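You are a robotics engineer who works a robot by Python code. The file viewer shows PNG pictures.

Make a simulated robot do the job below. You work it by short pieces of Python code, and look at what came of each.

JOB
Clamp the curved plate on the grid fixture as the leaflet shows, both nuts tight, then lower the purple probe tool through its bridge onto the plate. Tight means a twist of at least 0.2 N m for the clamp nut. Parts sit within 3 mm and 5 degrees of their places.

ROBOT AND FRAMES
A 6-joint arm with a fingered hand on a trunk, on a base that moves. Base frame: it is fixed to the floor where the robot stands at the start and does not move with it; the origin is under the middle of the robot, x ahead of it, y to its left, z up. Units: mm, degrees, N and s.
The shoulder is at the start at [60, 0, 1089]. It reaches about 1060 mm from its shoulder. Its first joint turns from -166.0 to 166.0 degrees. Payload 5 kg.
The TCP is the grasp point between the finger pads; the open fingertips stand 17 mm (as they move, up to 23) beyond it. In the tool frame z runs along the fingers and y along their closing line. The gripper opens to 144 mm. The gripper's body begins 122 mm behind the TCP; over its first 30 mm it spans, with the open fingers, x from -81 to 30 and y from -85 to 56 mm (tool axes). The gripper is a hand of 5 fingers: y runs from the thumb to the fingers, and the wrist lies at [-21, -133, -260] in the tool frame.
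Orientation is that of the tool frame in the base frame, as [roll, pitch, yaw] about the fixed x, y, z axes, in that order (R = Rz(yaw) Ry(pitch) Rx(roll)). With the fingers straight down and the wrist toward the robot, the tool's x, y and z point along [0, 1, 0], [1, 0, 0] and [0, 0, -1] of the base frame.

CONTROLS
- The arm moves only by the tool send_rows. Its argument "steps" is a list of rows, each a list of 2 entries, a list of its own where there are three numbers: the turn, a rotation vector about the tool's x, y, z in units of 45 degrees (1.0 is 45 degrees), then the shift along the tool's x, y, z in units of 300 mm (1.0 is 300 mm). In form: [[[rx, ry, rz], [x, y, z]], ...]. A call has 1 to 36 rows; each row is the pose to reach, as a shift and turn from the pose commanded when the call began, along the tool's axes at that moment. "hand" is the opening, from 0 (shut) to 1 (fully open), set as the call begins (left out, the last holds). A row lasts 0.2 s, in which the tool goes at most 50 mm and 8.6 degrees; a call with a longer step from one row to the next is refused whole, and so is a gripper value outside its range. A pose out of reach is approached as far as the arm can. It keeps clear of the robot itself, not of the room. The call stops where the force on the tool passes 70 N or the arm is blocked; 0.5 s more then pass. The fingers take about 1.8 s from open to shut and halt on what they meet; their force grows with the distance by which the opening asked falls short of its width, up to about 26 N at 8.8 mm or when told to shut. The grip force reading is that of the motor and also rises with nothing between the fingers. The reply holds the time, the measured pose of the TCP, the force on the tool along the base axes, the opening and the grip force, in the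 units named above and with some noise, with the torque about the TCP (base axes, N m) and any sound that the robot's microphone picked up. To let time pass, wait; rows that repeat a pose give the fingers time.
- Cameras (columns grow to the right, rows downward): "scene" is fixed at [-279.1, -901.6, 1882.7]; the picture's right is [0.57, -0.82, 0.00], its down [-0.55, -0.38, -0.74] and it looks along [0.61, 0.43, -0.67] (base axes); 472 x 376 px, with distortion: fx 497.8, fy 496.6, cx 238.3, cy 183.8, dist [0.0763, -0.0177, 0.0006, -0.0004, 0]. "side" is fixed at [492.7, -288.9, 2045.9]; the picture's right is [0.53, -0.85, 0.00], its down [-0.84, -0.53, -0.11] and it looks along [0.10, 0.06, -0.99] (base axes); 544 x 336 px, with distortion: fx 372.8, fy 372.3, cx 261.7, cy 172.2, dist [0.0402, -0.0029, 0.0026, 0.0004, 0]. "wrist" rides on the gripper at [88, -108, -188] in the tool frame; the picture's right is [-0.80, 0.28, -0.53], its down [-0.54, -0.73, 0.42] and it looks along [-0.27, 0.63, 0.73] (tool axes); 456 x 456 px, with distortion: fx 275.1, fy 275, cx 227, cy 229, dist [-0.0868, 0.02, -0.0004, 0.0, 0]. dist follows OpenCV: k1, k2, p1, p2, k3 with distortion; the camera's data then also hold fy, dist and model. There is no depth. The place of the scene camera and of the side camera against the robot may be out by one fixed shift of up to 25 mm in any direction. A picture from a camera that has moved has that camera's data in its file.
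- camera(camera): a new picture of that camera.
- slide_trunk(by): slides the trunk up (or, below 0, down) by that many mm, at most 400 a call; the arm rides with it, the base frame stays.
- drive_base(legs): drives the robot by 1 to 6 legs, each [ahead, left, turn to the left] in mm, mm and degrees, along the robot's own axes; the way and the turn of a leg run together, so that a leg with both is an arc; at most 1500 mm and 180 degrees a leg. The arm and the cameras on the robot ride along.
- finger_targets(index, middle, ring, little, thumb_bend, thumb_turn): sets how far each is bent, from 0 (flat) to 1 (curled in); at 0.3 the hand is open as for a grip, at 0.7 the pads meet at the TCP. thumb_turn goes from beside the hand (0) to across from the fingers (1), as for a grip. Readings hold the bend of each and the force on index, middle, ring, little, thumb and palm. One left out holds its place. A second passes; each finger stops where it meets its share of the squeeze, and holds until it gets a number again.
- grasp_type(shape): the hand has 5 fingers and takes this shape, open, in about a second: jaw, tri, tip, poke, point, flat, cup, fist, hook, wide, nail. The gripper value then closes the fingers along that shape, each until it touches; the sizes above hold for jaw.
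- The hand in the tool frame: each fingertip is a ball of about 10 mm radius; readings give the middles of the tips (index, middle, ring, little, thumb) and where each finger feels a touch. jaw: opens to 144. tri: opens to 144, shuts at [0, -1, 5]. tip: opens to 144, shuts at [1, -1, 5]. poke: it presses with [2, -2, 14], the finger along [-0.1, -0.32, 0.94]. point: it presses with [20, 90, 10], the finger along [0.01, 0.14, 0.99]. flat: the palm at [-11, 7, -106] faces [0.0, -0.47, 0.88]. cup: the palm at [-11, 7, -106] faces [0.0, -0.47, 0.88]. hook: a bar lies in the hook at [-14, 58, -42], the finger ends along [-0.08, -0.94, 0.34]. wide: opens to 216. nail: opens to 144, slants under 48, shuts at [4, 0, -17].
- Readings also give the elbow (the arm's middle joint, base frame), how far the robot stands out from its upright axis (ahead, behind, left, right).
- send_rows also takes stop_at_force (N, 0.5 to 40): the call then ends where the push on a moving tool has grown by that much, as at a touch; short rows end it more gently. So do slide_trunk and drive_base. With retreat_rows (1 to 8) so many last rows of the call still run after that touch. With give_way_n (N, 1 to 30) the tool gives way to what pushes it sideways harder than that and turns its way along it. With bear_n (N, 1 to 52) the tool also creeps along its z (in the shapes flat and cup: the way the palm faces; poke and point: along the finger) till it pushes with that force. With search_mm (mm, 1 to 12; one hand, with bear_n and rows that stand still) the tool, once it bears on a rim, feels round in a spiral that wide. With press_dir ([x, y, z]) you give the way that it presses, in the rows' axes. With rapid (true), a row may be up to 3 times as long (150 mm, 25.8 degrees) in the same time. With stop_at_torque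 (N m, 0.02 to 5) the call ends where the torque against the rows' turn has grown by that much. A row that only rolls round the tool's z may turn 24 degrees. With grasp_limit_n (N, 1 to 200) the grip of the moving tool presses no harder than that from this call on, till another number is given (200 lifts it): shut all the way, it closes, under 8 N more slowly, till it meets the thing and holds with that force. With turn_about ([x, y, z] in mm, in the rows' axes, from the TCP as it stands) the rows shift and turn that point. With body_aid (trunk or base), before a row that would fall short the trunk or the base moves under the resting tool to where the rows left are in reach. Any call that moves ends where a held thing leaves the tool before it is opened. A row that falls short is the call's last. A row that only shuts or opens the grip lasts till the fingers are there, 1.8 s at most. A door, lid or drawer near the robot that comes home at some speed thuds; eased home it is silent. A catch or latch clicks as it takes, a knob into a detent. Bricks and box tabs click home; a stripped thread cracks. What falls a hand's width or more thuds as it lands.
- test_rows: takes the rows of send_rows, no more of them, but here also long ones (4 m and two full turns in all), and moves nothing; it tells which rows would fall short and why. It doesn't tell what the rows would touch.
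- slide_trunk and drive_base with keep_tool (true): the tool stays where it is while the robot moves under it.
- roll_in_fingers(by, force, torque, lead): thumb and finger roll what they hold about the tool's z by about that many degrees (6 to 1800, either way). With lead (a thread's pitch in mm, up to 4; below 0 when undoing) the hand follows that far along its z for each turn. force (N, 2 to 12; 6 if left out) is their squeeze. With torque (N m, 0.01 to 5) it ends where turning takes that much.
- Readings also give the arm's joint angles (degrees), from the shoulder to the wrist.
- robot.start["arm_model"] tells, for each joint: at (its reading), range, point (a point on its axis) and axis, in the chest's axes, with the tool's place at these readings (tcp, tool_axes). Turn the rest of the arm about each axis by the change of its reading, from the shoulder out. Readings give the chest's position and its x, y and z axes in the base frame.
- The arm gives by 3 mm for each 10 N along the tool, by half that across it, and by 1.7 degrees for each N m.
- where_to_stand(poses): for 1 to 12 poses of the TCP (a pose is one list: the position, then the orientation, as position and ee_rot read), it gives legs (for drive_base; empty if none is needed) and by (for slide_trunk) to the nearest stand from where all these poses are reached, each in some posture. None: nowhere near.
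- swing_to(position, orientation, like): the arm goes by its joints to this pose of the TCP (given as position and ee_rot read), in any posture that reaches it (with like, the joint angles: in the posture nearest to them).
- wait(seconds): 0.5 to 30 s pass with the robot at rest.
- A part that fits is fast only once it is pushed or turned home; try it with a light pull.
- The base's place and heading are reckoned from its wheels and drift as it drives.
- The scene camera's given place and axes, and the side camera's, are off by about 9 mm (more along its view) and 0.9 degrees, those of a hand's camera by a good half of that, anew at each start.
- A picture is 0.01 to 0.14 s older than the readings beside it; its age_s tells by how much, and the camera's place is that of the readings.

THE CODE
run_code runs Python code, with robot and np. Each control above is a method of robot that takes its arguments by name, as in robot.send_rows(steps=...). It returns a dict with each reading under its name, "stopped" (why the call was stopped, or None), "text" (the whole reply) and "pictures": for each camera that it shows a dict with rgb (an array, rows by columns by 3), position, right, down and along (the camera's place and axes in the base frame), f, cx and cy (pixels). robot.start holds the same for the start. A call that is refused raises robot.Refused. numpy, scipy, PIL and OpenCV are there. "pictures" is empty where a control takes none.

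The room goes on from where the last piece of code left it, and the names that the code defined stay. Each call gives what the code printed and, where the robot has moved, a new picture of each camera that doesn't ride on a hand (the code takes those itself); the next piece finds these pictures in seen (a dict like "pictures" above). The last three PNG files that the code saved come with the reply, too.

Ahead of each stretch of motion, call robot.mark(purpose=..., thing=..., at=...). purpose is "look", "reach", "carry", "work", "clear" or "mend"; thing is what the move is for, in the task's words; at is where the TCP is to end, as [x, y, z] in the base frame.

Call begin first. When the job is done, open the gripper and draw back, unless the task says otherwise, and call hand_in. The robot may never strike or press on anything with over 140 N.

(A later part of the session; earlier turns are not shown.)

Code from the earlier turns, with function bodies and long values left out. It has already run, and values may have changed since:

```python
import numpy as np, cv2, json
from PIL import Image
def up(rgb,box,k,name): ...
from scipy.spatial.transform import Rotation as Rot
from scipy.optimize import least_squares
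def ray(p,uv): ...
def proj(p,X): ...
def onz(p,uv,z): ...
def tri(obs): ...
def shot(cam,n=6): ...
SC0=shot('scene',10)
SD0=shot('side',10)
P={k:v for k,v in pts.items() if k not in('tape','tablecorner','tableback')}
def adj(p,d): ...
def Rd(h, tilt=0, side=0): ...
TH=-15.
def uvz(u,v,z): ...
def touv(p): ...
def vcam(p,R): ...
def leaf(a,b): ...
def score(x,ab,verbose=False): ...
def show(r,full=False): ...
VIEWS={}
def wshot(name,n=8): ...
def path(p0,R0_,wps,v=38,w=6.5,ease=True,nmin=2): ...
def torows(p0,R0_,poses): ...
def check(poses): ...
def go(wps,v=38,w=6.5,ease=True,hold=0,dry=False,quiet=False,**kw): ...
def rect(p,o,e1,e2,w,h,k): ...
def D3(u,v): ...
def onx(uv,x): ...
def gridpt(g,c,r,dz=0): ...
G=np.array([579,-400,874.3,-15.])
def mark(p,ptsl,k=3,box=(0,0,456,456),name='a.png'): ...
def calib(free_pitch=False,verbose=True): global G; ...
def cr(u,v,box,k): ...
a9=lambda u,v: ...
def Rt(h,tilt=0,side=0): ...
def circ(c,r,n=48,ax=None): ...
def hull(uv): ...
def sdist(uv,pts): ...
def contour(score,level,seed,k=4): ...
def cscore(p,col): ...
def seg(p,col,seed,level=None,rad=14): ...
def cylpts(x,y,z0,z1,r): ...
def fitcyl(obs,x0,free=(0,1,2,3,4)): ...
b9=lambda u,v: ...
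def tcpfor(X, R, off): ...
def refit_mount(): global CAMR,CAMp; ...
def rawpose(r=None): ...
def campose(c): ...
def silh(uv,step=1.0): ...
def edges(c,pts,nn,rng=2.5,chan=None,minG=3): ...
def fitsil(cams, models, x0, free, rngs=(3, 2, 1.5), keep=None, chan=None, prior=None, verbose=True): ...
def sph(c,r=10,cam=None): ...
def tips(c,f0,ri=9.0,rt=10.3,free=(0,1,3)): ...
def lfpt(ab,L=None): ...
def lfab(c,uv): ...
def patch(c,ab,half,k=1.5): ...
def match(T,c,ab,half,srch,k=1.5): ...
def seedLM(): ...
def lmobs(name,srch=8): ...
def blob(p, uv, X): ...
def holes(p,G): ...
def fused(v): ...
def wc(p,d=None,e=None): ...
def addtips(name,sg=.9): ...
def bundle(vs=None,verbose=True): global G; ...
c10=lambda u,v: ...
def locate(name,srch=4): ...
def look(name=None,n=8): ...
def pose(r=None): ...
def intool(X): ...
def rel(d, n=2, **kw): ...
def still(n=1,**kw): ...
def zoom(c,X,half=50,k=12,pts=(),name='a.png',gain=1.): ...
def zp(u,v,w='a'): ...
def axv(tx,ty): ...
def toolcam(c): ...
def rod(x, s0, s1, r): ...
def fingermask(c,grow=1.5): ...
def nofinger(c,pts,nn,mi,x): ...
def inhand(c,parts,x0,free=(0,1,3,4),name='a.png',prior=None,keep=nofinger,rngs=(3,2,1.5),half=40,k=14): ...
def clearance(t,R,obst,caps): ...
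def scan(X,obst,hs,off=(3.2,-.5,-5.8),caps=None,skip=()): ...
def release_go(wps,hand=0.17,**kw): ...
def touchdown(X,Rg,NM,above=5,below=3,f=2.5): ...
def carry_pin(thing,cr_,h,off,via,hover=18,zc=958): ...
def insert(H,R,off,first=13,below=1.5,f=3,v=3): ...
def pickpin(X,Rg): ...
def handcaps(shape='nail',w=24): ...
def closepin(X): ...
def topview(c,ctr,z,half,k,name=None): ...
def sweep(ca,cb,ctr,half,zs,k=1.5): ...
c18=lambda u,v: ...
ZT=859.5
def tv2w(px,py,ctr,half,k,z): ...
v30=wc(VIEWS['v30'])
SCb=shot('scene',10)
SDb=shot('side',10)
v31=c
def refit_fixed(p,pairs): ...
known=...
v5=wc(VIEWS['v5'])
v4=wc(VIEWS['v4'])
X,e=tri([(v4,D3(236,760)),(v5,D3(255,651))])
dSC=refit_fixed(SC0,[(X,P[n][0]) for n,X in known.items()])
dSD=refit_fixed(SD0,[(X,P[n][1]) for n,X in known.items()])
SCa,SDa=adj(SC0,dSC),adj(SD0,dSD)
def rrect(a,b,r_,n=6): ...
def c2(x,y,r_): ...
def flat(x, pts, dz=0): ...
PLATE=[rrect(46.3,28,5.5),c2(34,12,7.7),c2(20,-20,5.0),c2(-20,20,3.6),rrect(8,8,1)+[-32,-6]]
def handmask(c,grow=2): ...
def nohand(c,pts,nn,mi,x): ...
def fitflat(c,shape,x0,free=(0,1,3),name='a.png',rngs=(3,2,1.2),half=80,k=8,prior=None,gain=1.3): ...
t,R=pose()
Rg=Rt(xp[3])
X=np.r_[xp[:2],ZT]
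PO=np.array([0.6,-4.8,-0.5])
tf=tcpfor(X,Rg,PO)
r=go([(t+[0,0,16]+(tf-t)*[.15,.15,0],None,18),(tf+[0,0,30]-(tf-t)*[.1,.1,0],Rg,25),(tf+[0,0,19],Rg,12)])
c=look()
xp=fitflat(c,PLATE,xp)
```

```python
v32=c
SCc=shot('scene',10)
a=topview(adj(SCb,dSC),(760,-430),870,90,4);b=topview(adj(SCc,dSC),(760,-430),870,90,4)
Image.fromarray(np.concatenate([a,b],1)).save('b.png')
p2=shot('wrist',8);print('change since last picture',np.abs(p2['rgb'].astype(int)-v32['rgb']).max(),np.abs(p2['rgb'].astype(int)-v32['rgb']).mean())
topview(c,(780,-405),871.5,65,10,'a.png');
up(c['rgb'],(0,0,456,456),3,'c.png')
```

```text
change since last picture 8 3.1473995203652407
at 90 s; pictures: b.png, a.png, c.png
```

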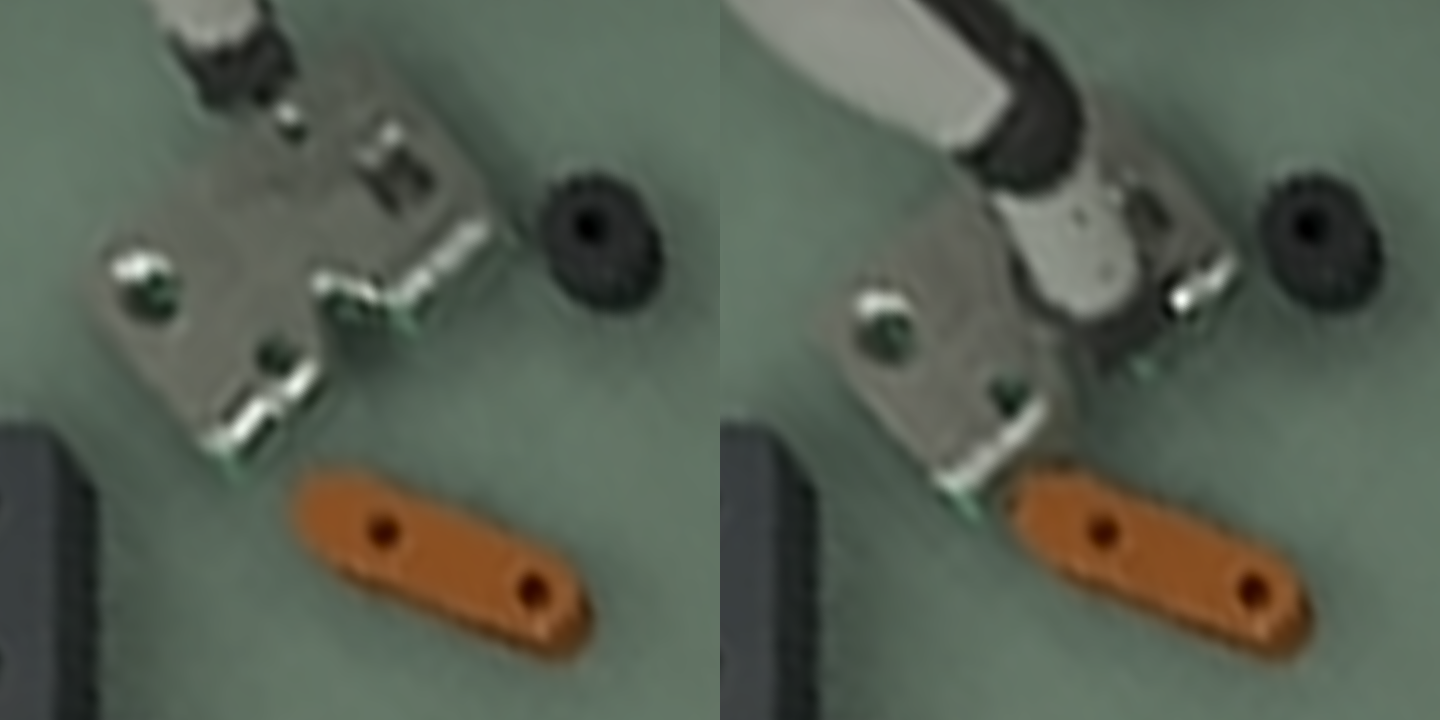

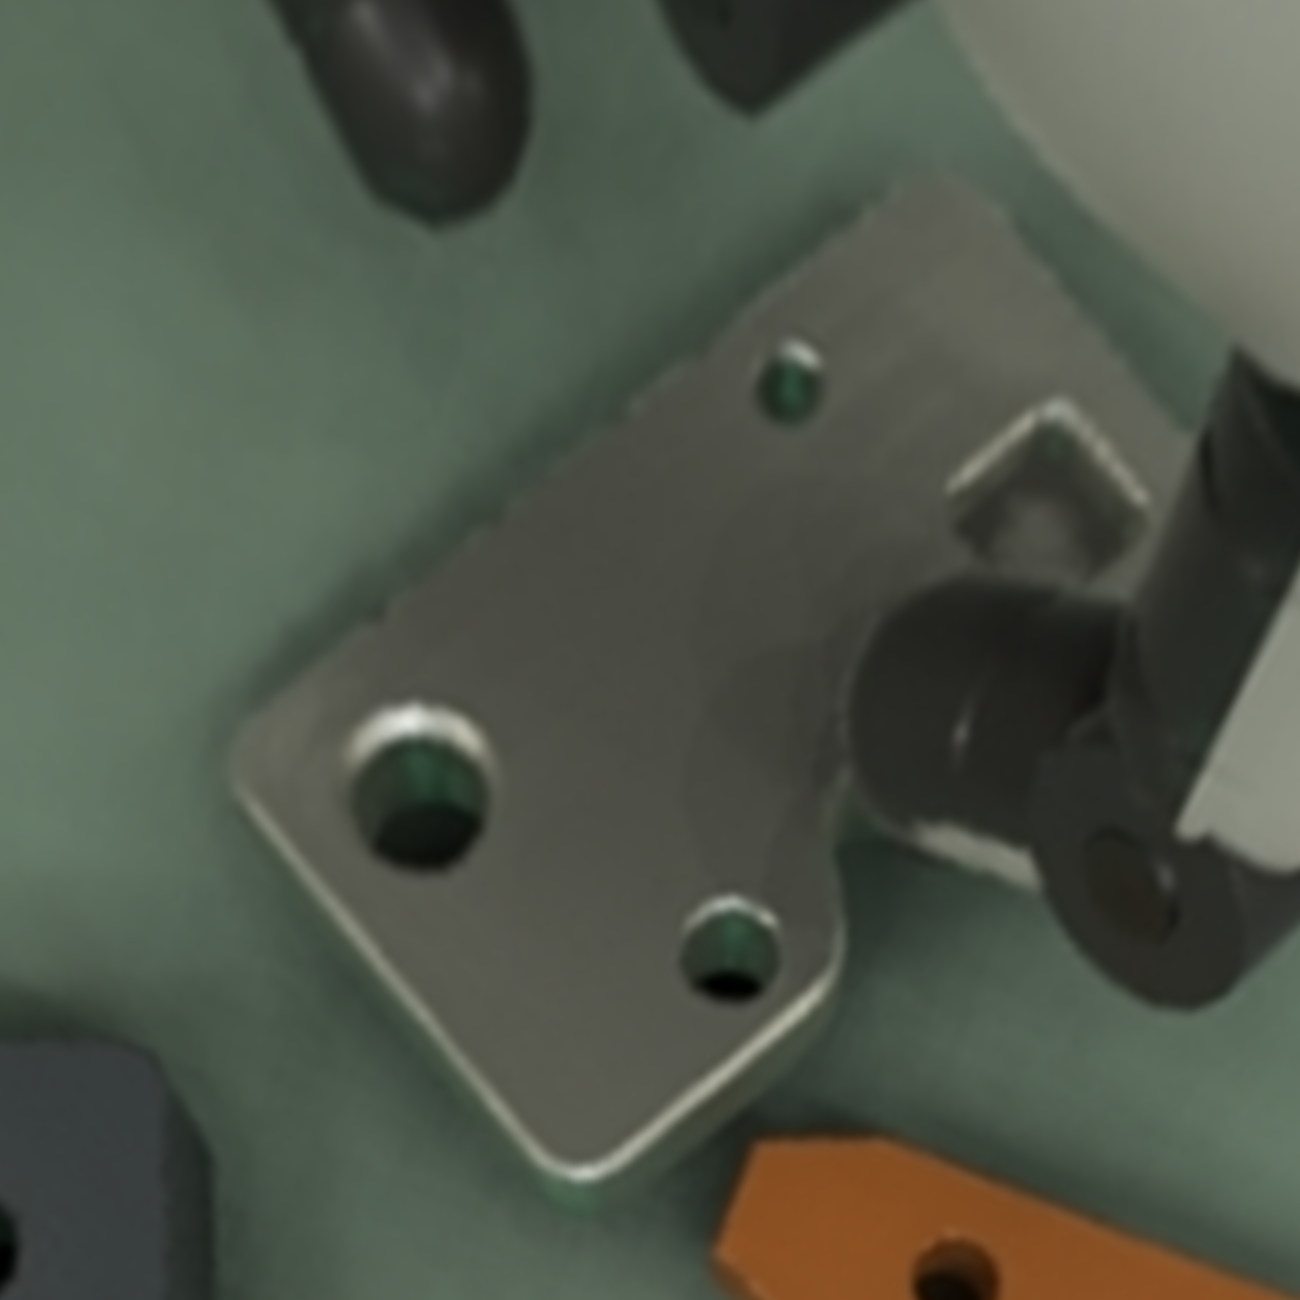

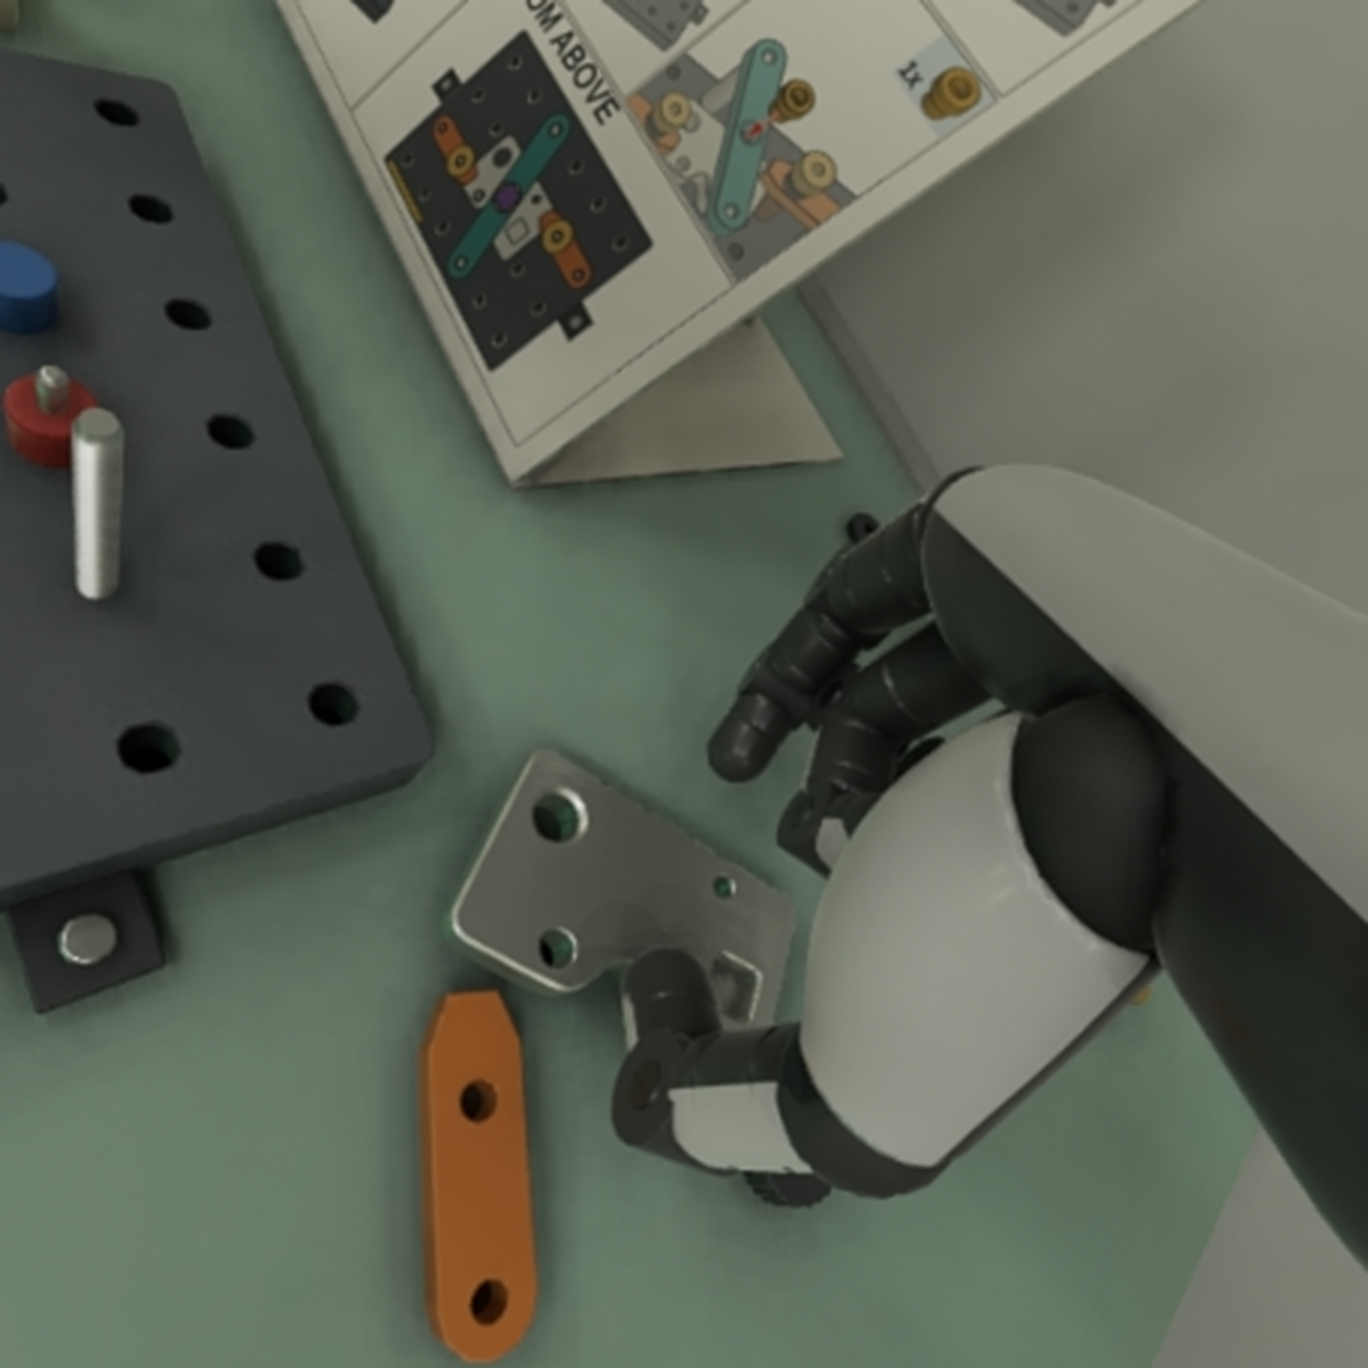

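```python
q=toolcam(v32)
def onxq(q,uv,x):
    d=ray(q,uv);return q['position']+d*(x-q['position'][0])/d[0]
print('thumb IP side face',[onxq(q,D3(645,1085),x).round(1) for x in(10,12,14)])
hy=tv2w(731,950,(780,-405),65,10,871.5);hr=tv2w(791,383,(780,-405),65,10,871.5)
PC=(hy+hr)/2;d_=touv(hr-hy);PH=np.degrees(np.arctan2(d_[1],d_[0]))+45;print(touv(PC),PH,np.linalg.norm(d_))
PLATE=[rrect(47,28.5,6),c2(34,12,8),c2(20,-20,5.1),c2(-20,20,3.7)]
xp=fitflat(v32,PLATE,[*PC,PH,0,0],rngs=(1.5,1.2),name='b.png')
t,R=pose();Rg=Rt(PH);X=np.r_[PC[:2],ZT];PO=np.array([1.0,-4.6,-2]);tf=tcpfor(X,Rg,PO)
r=go([(tf+[0,0,18],Rg)],v=6,hand=0.345)
c=look();print(r['fingertips'],tips(c,r['fingertips']).round(1))
xp=fitflat(c,PLATE,xp,rngs=(2,1.2));print(intool(xp[:3]).round(2))
```

```text
thumb IP side face [array([ 10. , -66.2, -33.9]), array([ 12. , -67.2, -37.7]), array([ 14. , -68.2, -41.6])]
[ 778.35 -416.1   871.5 ] 38.95943481710277 57.01657653700375
  fit n 299 med 0.19
  part [ 778.1  -415.65  871.5 ] [39.25  0.    0.  ]
rows 4 ikerr 0.0 maxdq 1 minJ6 80.0 maxJ4 81.0 qend [  56.   30.    0.   81.   17.   80. -118.]
t 91.1 pos [649.1, -604.4, 874.9] rot [179.9, -0.2, 114.0] F [-1.0, 0.3, 0.4] T [0.0, -0.05, -0.06] w 51.0 gf 0.1 stop None
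    finger forces: [0.0, 0.0, 0.0, 0.1, 0.0, 0.0]
    joints allow a turn about the tool's z of: [60.0, -50.0]
v33 lm 18 holes 7 e [-0.45  1.17  0.28  0.   -0.03 -0.02] med 0.25 tcp [ 648.8 -602.8  875.3] [179.82  -0.21 113.92]
[[1.7, 33.9, -13.4], [-12.9, -5.1, -67.6], [-34.6, -10.2, -78.8], [-51.2, -10.8, -87.9], [1.2, -35.1, -14.6]] [[  2.   32.9 -13.4   9.2]
 [  1.5 -34.6 -14.6  10.9]]
  fit n 247 med 0.14
  part [ 778.19 -415.58  871.5 ] [39.27  0.    0.  ]
[ 1.9  -4.31  3.81]
at 91 s; pictures: scene, side, b.png, a.png
```

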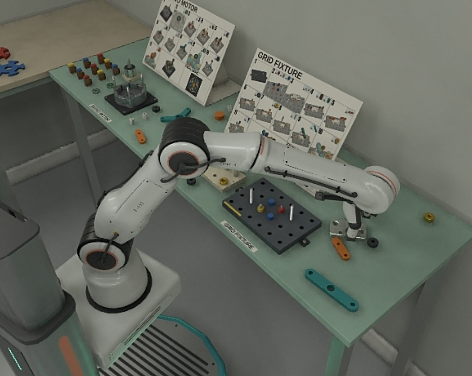

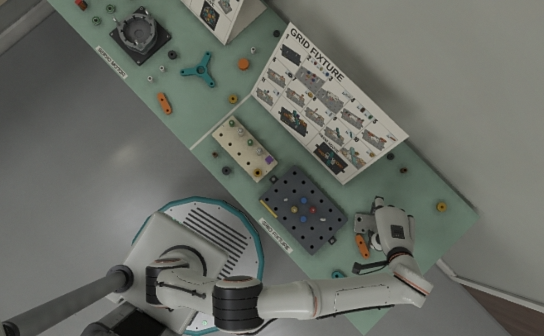

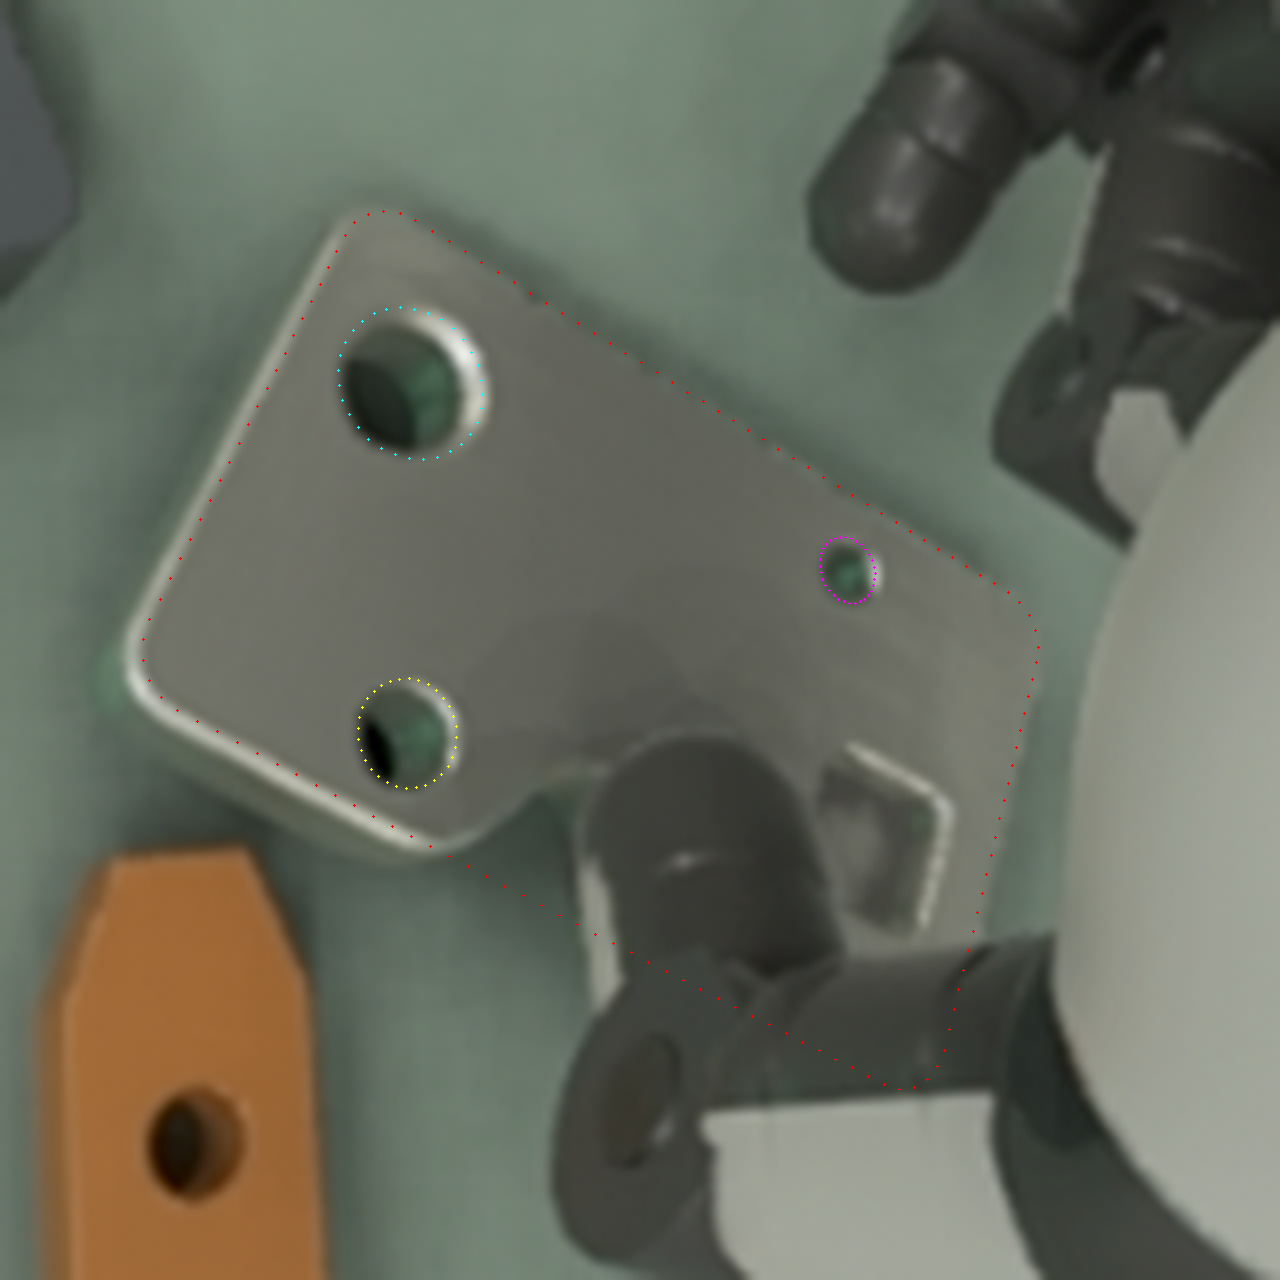

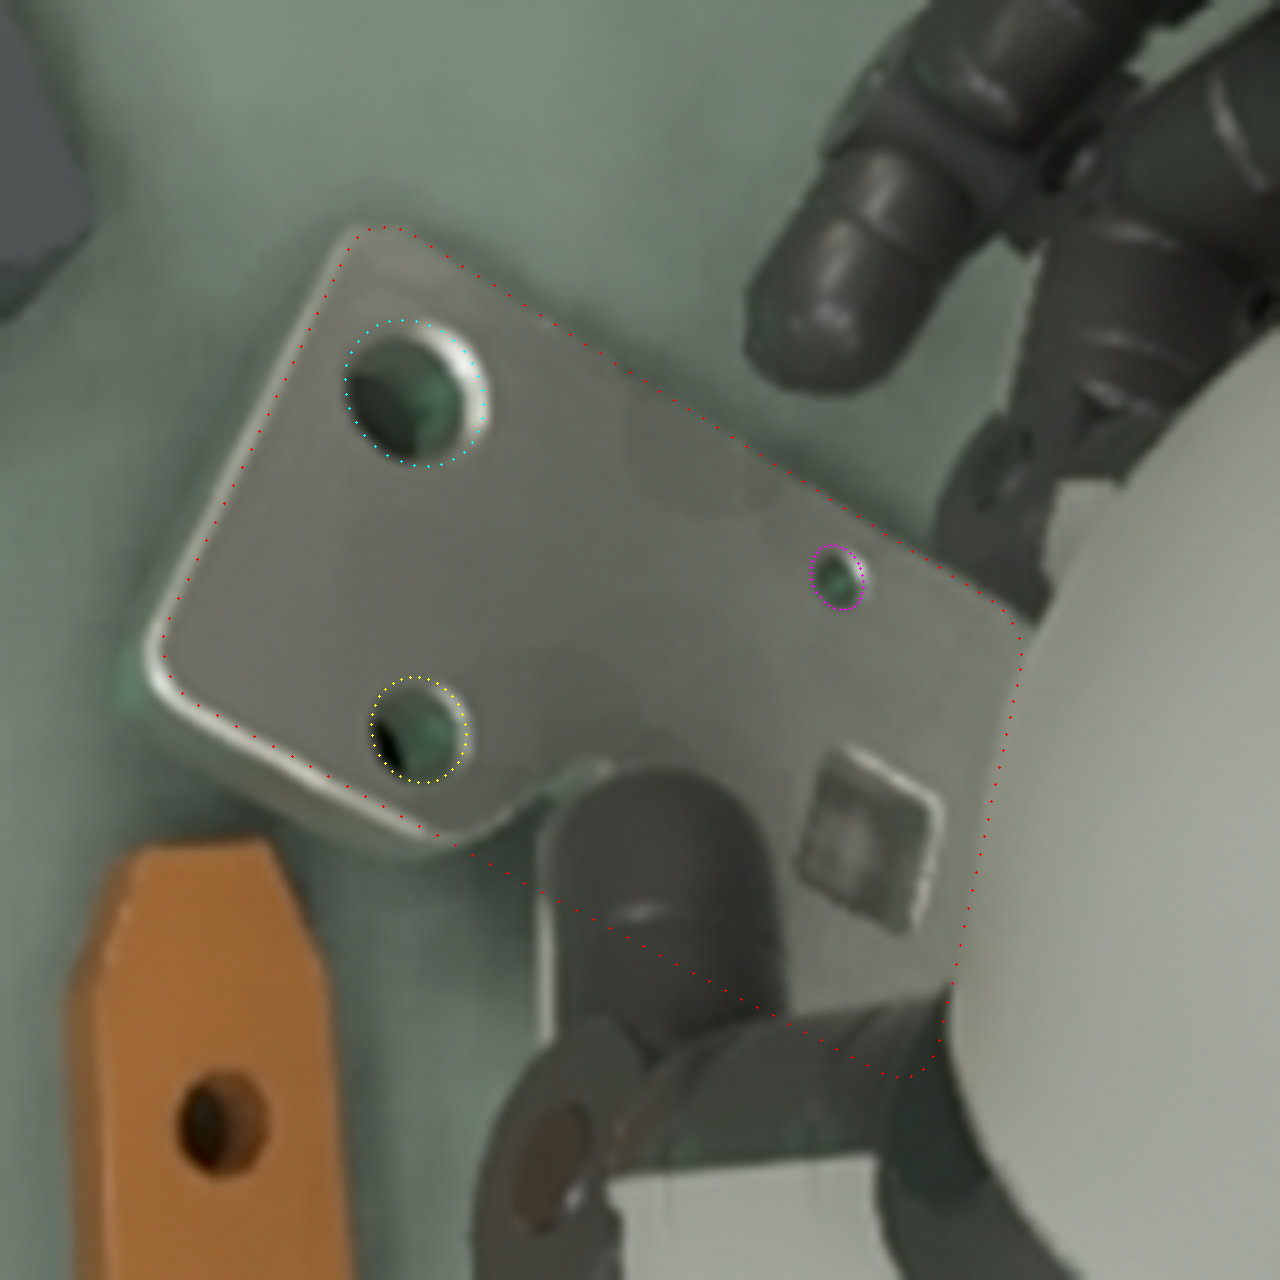

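```python
robot.mark(purpose='reach',thing='curved plate',at=list(map(float,tf)))
Rg=Rt(xp[3]);X=np.r_[xp[:2],ZT];PO=np.array([1.7,-4.9,-3.5])
r=touchdown(X,Rg,PO,13,4,3)
c=look();print(r['fingertips'])
xp=fitflat(c,PLATE,xp,rngs=(2,1.2));print(intool(xp[:3]).round(2))
```

```text
t 93.0 pos [648.7, -604.2, 856.1] rot [-179.7, 0.2, 113.9] F [-0.9, 0.4, 1.1] T [0.05, -0.04, -0.03] w 49.7 gf 0.1 stop stopped in row 7: the force on the tool changed by as much as was asked; the commanded pose now lies on the row's line, as far along as the tool got
    finger forces: [1.1, 0.1, 0.0, 0.0, 0.6, 0.0]
    touch: [[7.5, 30.0, -3.4], -, -, -, [-3.5, -30.3, -16.4]]
    joints allow a turn about the tool's z of: [50.0, -50.0]
    stopped in row 7: the force on the tool changed by as much as was asked; the commanded pose now lies on the row's line, as far along as the tool got
v34 lm 13 holes 7 e [ 0.13  1.08  0.53  0.03 -0.11 -0.  ] med 0.26 tcp [ 649.3 -602.4  856.4] [-179.85    0.27  113.89]
[[2.4, 34.9, -15.1], [-13.1, -4.8, -67.0], [-35.1, -10.0, -78.6], [-52.0, -11.3, -87.9], [1.9, -37.6, -16.4]]
  fit n 217 med 0.16
  part [ 777.61 -414.51  871.5 ] [39.64  0.    0.  ]
[  2.85  -4.75 -15.06]
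at 93 s; pictures: scene, side, a.png
```

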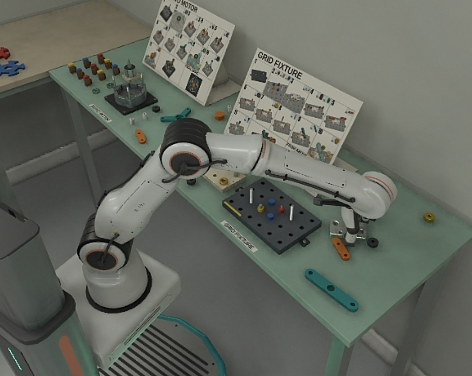

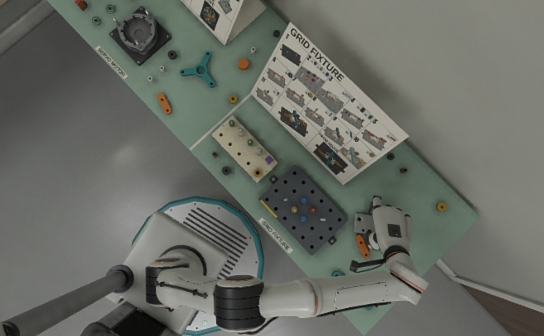

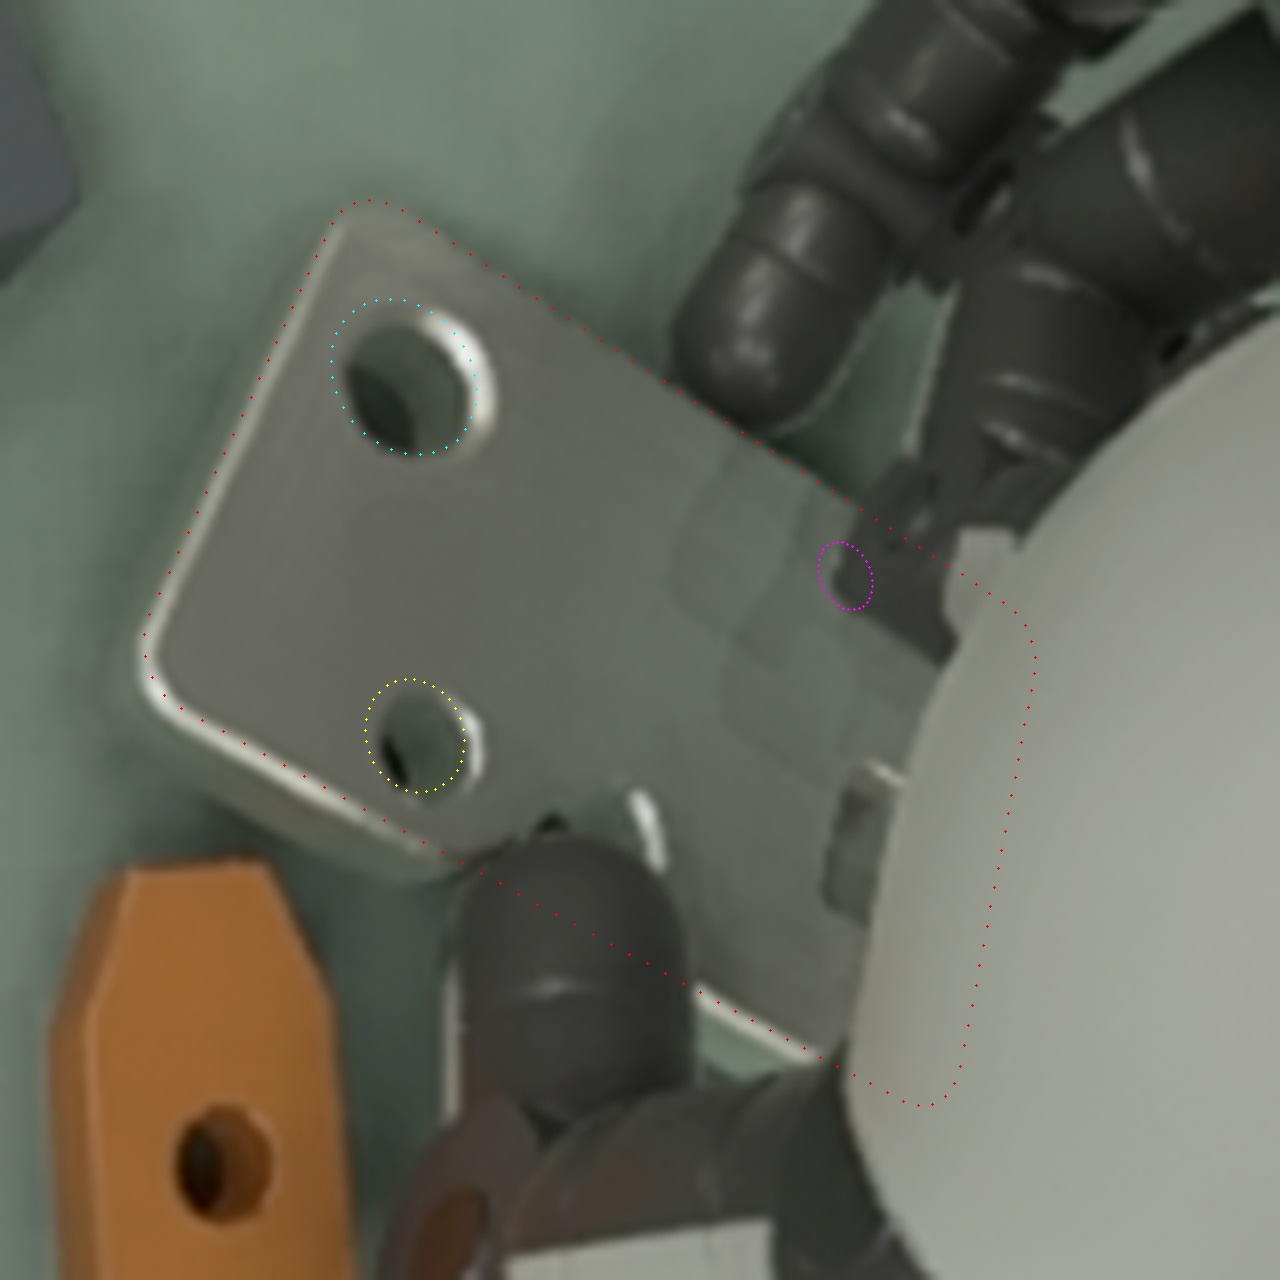

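```python
t,R=pose();Rg=Rt(39.3,2.0)
piv=np.array([2,30,-3.4]);tf=tcpfor(t+R@piv+[0,0,-1.3],Rg,piv)
r=go([(tf,Rg)],ease=False,hold=1,hand=0,grasp_limit_n=10,quiet=True)
c=look();print(r['fingertips'])
xp=fitflat(c,PLATE,[*uvz(778.4,-415.8,871.5),39.3,0,0],rngs=(2,1.2));print(intool(xp[:3]).round(2))
```

```text
t 94.1 pos [650.0, -603.1, 855.1] rot [178.1, -0.2, 114.3] F [-0.3, -0.2, 0.9] T [-0.05, 0.06, 0.03] w 42.1 gf 10.2 stop None
    finger forces: [9.1, 0.0, 0.0, 0.1, 13.1, 0.1]
    touch: [[2.3, 24.6, -16.1], -, -, -, [2.6, -28.2, -11.8]]
    joints allow a turn about the tool's z of: [60.0, -50.0]
v35 lm 15 holes 7 e [-0.42  0.85  0.1  -0.03 -0.02  0.11] med 0.3 tcp [ 649.4 -602.6  854.8] [ 1.7812e+02 -1.2000e-01  1.1442e+02]
[[2.2, 32.9, -15.7], [-12.8, -4.4, -74.9], [-34.9, -10.3, -85.3], [-51.0, -9.9, -94.5], [2.2, -33.0, -17.4]]
  fit n 224 med 0.15
  part [ 778.78 -415.43  871.5 ] [40.13  0.    0.  ]
[  1.74  -3.76 -16.88]
at 94 s; pictures: scene, side, a.png
```

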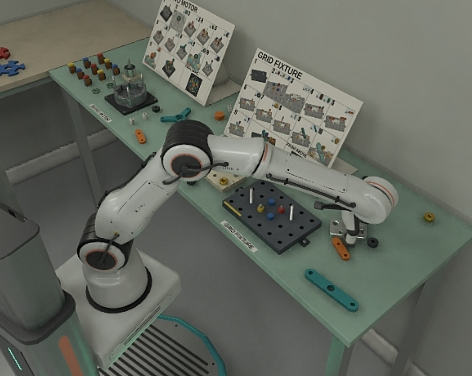

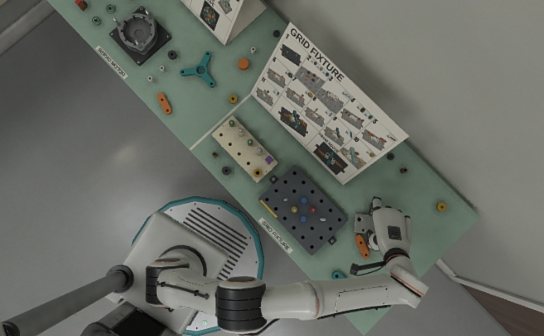

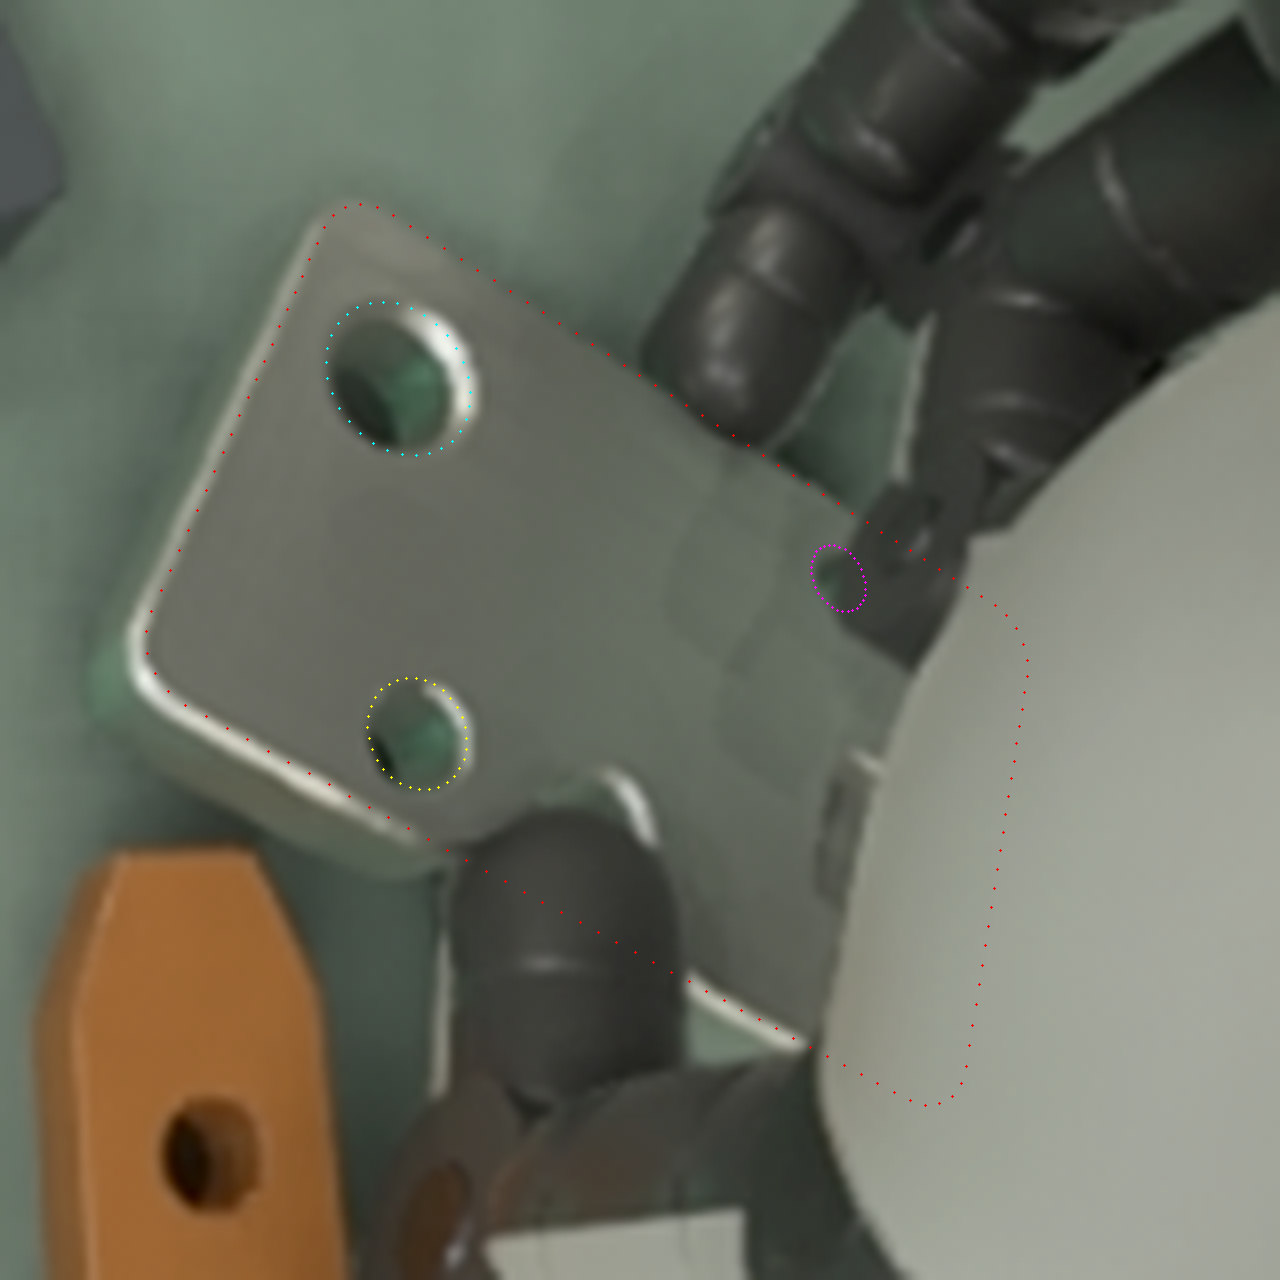

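```python
t,R=pose();robot.mark(purpose='carry',thing='curved plate',at=list(map(float,gridpt(G,2.5,1.5,8))))
xp_pick=xp.copy();in0=intool(xp[:3]);T_pick=(t,R)
r=go([(t+[0,0,8],R,4),(t+[0,0,35],R,10)],quiet=True)
c=look();print(r['fingertips'])
t2,R2=pose()
xp=fitflat(c,PLATE,[*(t2+R2@in0),xp[3],0,0],free=(0,1,2,3,4,5),rngs=(3,2,1.2));print(intool(xp[:3]).round(2),in0.round(2))
```

```text
t 96.0 pos [649.9, -602.1, 888.5] rot [178.0, -0.2, 114.3] F [0.1, 0.2, -1.9] T [0.0, -0.03, 0.02] w 42.1 gf 9.5 stop None
    finger forces: [9.2, 0.0, 0.1, 0.0, 12.6, 0.1]
    touch: [[1.8, 23.7, -15.1], -, -, -, [3.8, -27.9, -13.1]]
    joints allow a turn about the tool's z of: [60.0, -40.0]
v36 lm 24 holes 7 e [-1.09 -0.48  0.11 -0.01 -0.01  0.04] med 0.2 tcp [ 649.5 -602.6  888.5] [ 1.7805e+02 -1.4000e-01  1.1443e+02]
[[1.9, 30.9, -15.7], [-12.8, -2.5, -83.6], [-35.3, -7.0, -92.9], [-51.4, -7.7, -99.7], [2.4, -32.9, -18.0]]
  fit n 203 med 0.14
  part [ 779.62 -414.86  903.33] [39.45  3.07  1.54]
[  1.69  -2.89 -14.96] [  1.74  -3.76 -16.88]
at 96 s; pictures: scene, side, a.png
```

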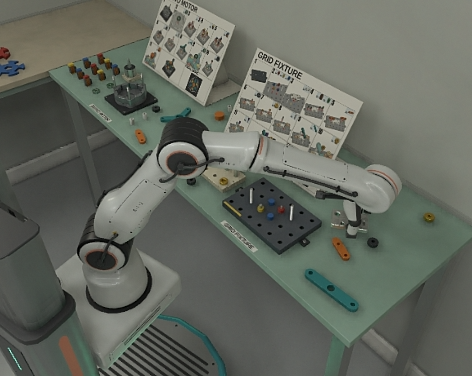

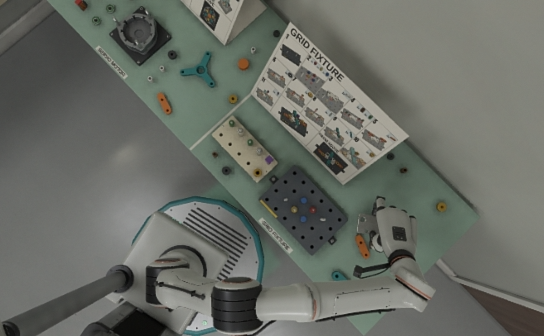

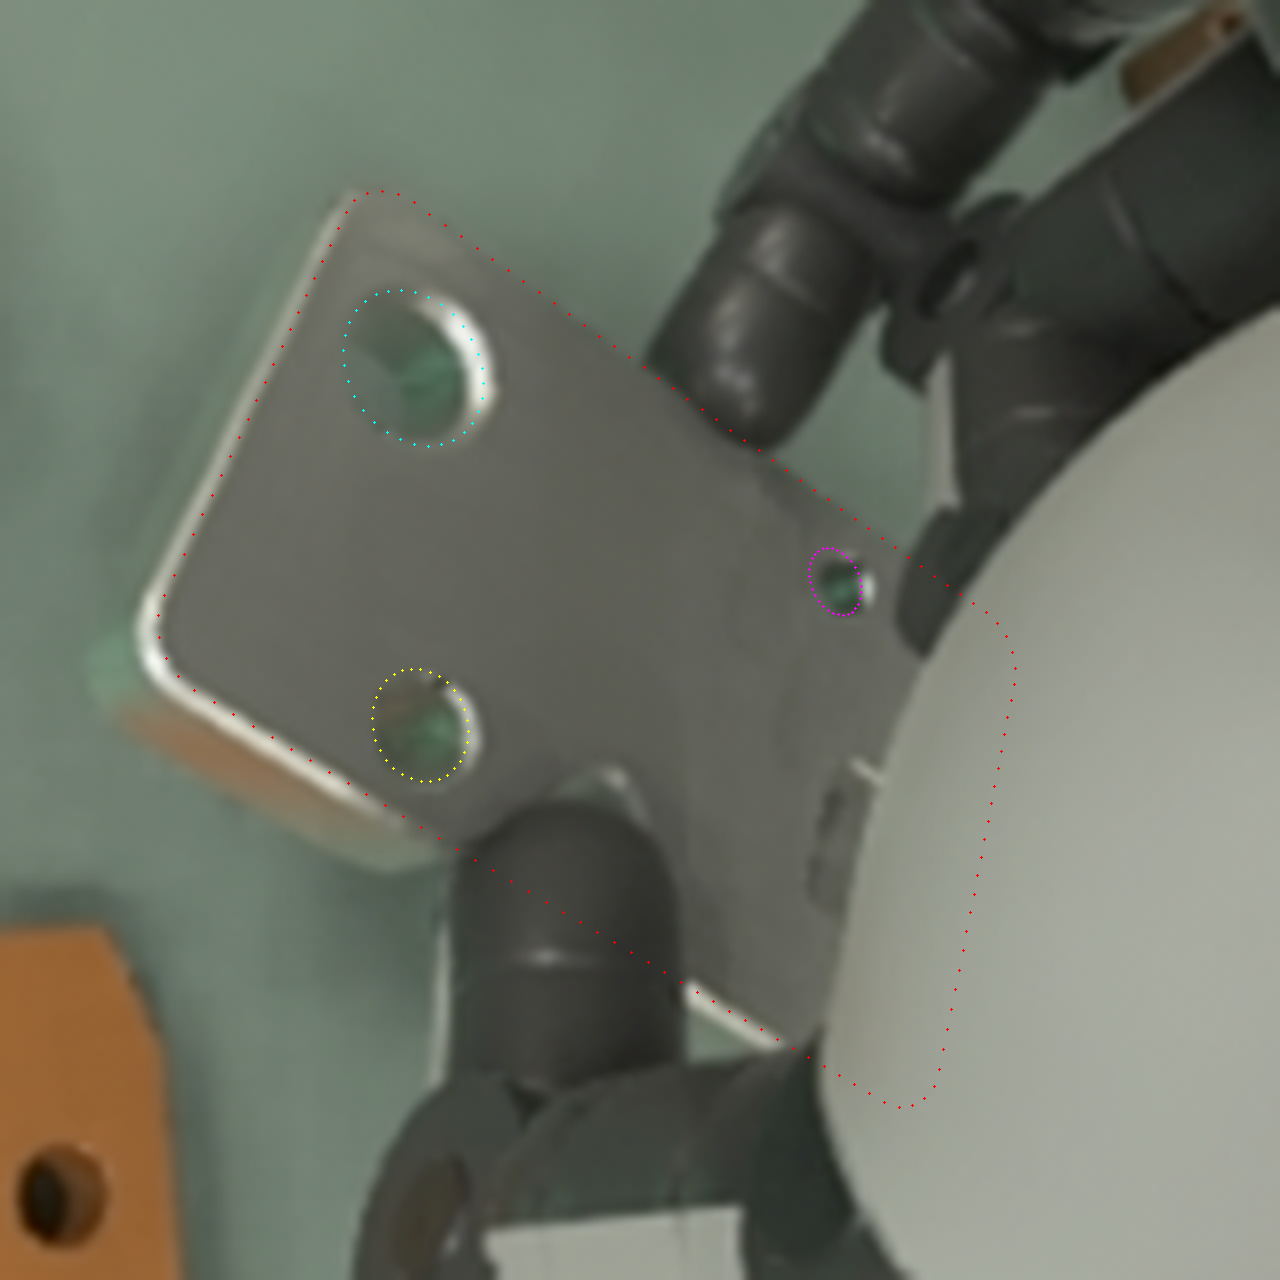

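```python
def partframe(x):
    o=flat(x,np.array([[0.,0.]]))[0];a=flat(x,np.array([[1.,0.]]))[0]-o;b=flat(x,np.array([[0.,1.]]))[0]-o
    a/=np.linalg.norm(a);b-=a*(a@b);b/=np.linalg.norm(b);return o,np.c_[a,b,np.cross(a,b)]   # axes: left, back, down (like the tool)
def toolfor(x,Xt,h):
    # tool pose that brings the held flat part (fit x) level to Xt with table heading h
    t,R=pose();o,F=partframe(x);Rn=Rt(h)@F.T@R
    return np.array(Xt)-Rn@(R.T@(o-t)),Rn
def refit_held(c,shape,xin,zin,**kw):
    t,R=c['tcp'];o=t+R@xin[0];F=R@xin[1]
    h=np.degrees(np.arctan2(F[1,1],F[0,1]))-TH
    x0=[*o,h,np.degrees(np.arcsin(F[2,0])),np.degrees(np.arcsin(F[2,1]))]
    x=fitflat(c,shape,x0,free=(0,1,2,3,4,5),prior={2:zin,4:2,5:2},**kw);o,F=partframe(x)
    print('  in tool',(R.T@(o-t)).round(2),np.degrees(Rot.from_matrix(R.T@F).as_rotvec()).round(2));return x,(R.T@(o-t),R.T@F)
v35=wc(VIEWS['v35']);t5,R5=v35['tcp'];o5,F5=partframe(xp_pick)
xin=(R5.T@(o5-t5),R5.T@F5)
x_,_=refit_held(v35,PLATE,xin,.1,name=None,rngs=(2,1.2))
xp,xin=refit_held(c,PLATE,xin,.1,name=None)
GH=G[3]-TH
PT_=gridpt(G,2.5,1.5,24)
tf,Rf=toolfor(xp,PT_,GH);t,R=pose();print(tf,Rot.from_matrix(Rt(0).T@Rf).as_rotvec(degrees=True))
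r=go([(np.r_[t[:2],945]+(tf-t)*[.1,.1,0],None,22),(np.r_[tf[:2],962]-(tf-t)*[.1,.1,0],Rf,30),(tf+[0,0,52],Rf,15),(tf+[0,0,15],Rf,12)],w=5)
c=look();xp,xin=refit_held(c,PLATE,xin,.1);print(touv(PT_),GH)
up(c['rgb'],(0,0,456,456),3,'b.png')
```

```text
fit n 205 med 0.23
  part [ 778.23 -414.36  871.49] [41.98  1.85 -0.96]
  in tool [  2.91  -3.51 -16.86] [ 2.89  1.75 -2.54]
  fit n 212 med 0.14
  part [ 778.49 -415.31  905.2 ] [39.09  2.58  0.69]
  in tool [  2.06  -3.98 -16.86] [1.26 2.43 0.4 ]
[ 576.04796359 -404.78404269  886.77487077] [-1.26109371 -2.43144032 -0.62199437]
rows 18 ikerr 0.0 maxdq 12 minJ6 35.0 maxJ4 133.0 qend [ 40. -17.   0. 133.  19.  35. -56.]
t 100.6 pos [574.9, -406.8, 901.1] rot [179.1, 2.5, 75.9] F [-0.7, 0.5, -1.7] T [0.01, -0.01, -0.02] w 41.4 gf 10.3 stop None
    finger forces: [9.3, 0.0, 0.1, 0.1, 14.0, 0.0]
    touch: [[2.3, 24.1, -15.8], -, -, -, [2.2, -27.8, -12.7]]
    joints allow a turn about the tool's z of: [0.0, -100.0]
v37 lm 44 holes 9 e [ 0.59  1.4  -0.37  0.   -0.03  0.04] med 0.23 tcp [ 575.5 -404.6  901.1] [179.11   2.49  75.95]
  fit n 215 med 0.14
  part [ 653.29 -237.14  922.51] [ 1.49 -0.9  -2.6 ]
  in tool [  3.92  -6.9  -21.74] [ 3.47  1.58 -0.57]
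[ 656.80868711 -239.17449955  903.44232463] 0.2264600198793847
at 101 s; pictures: scene, side, a.png, b.png
```

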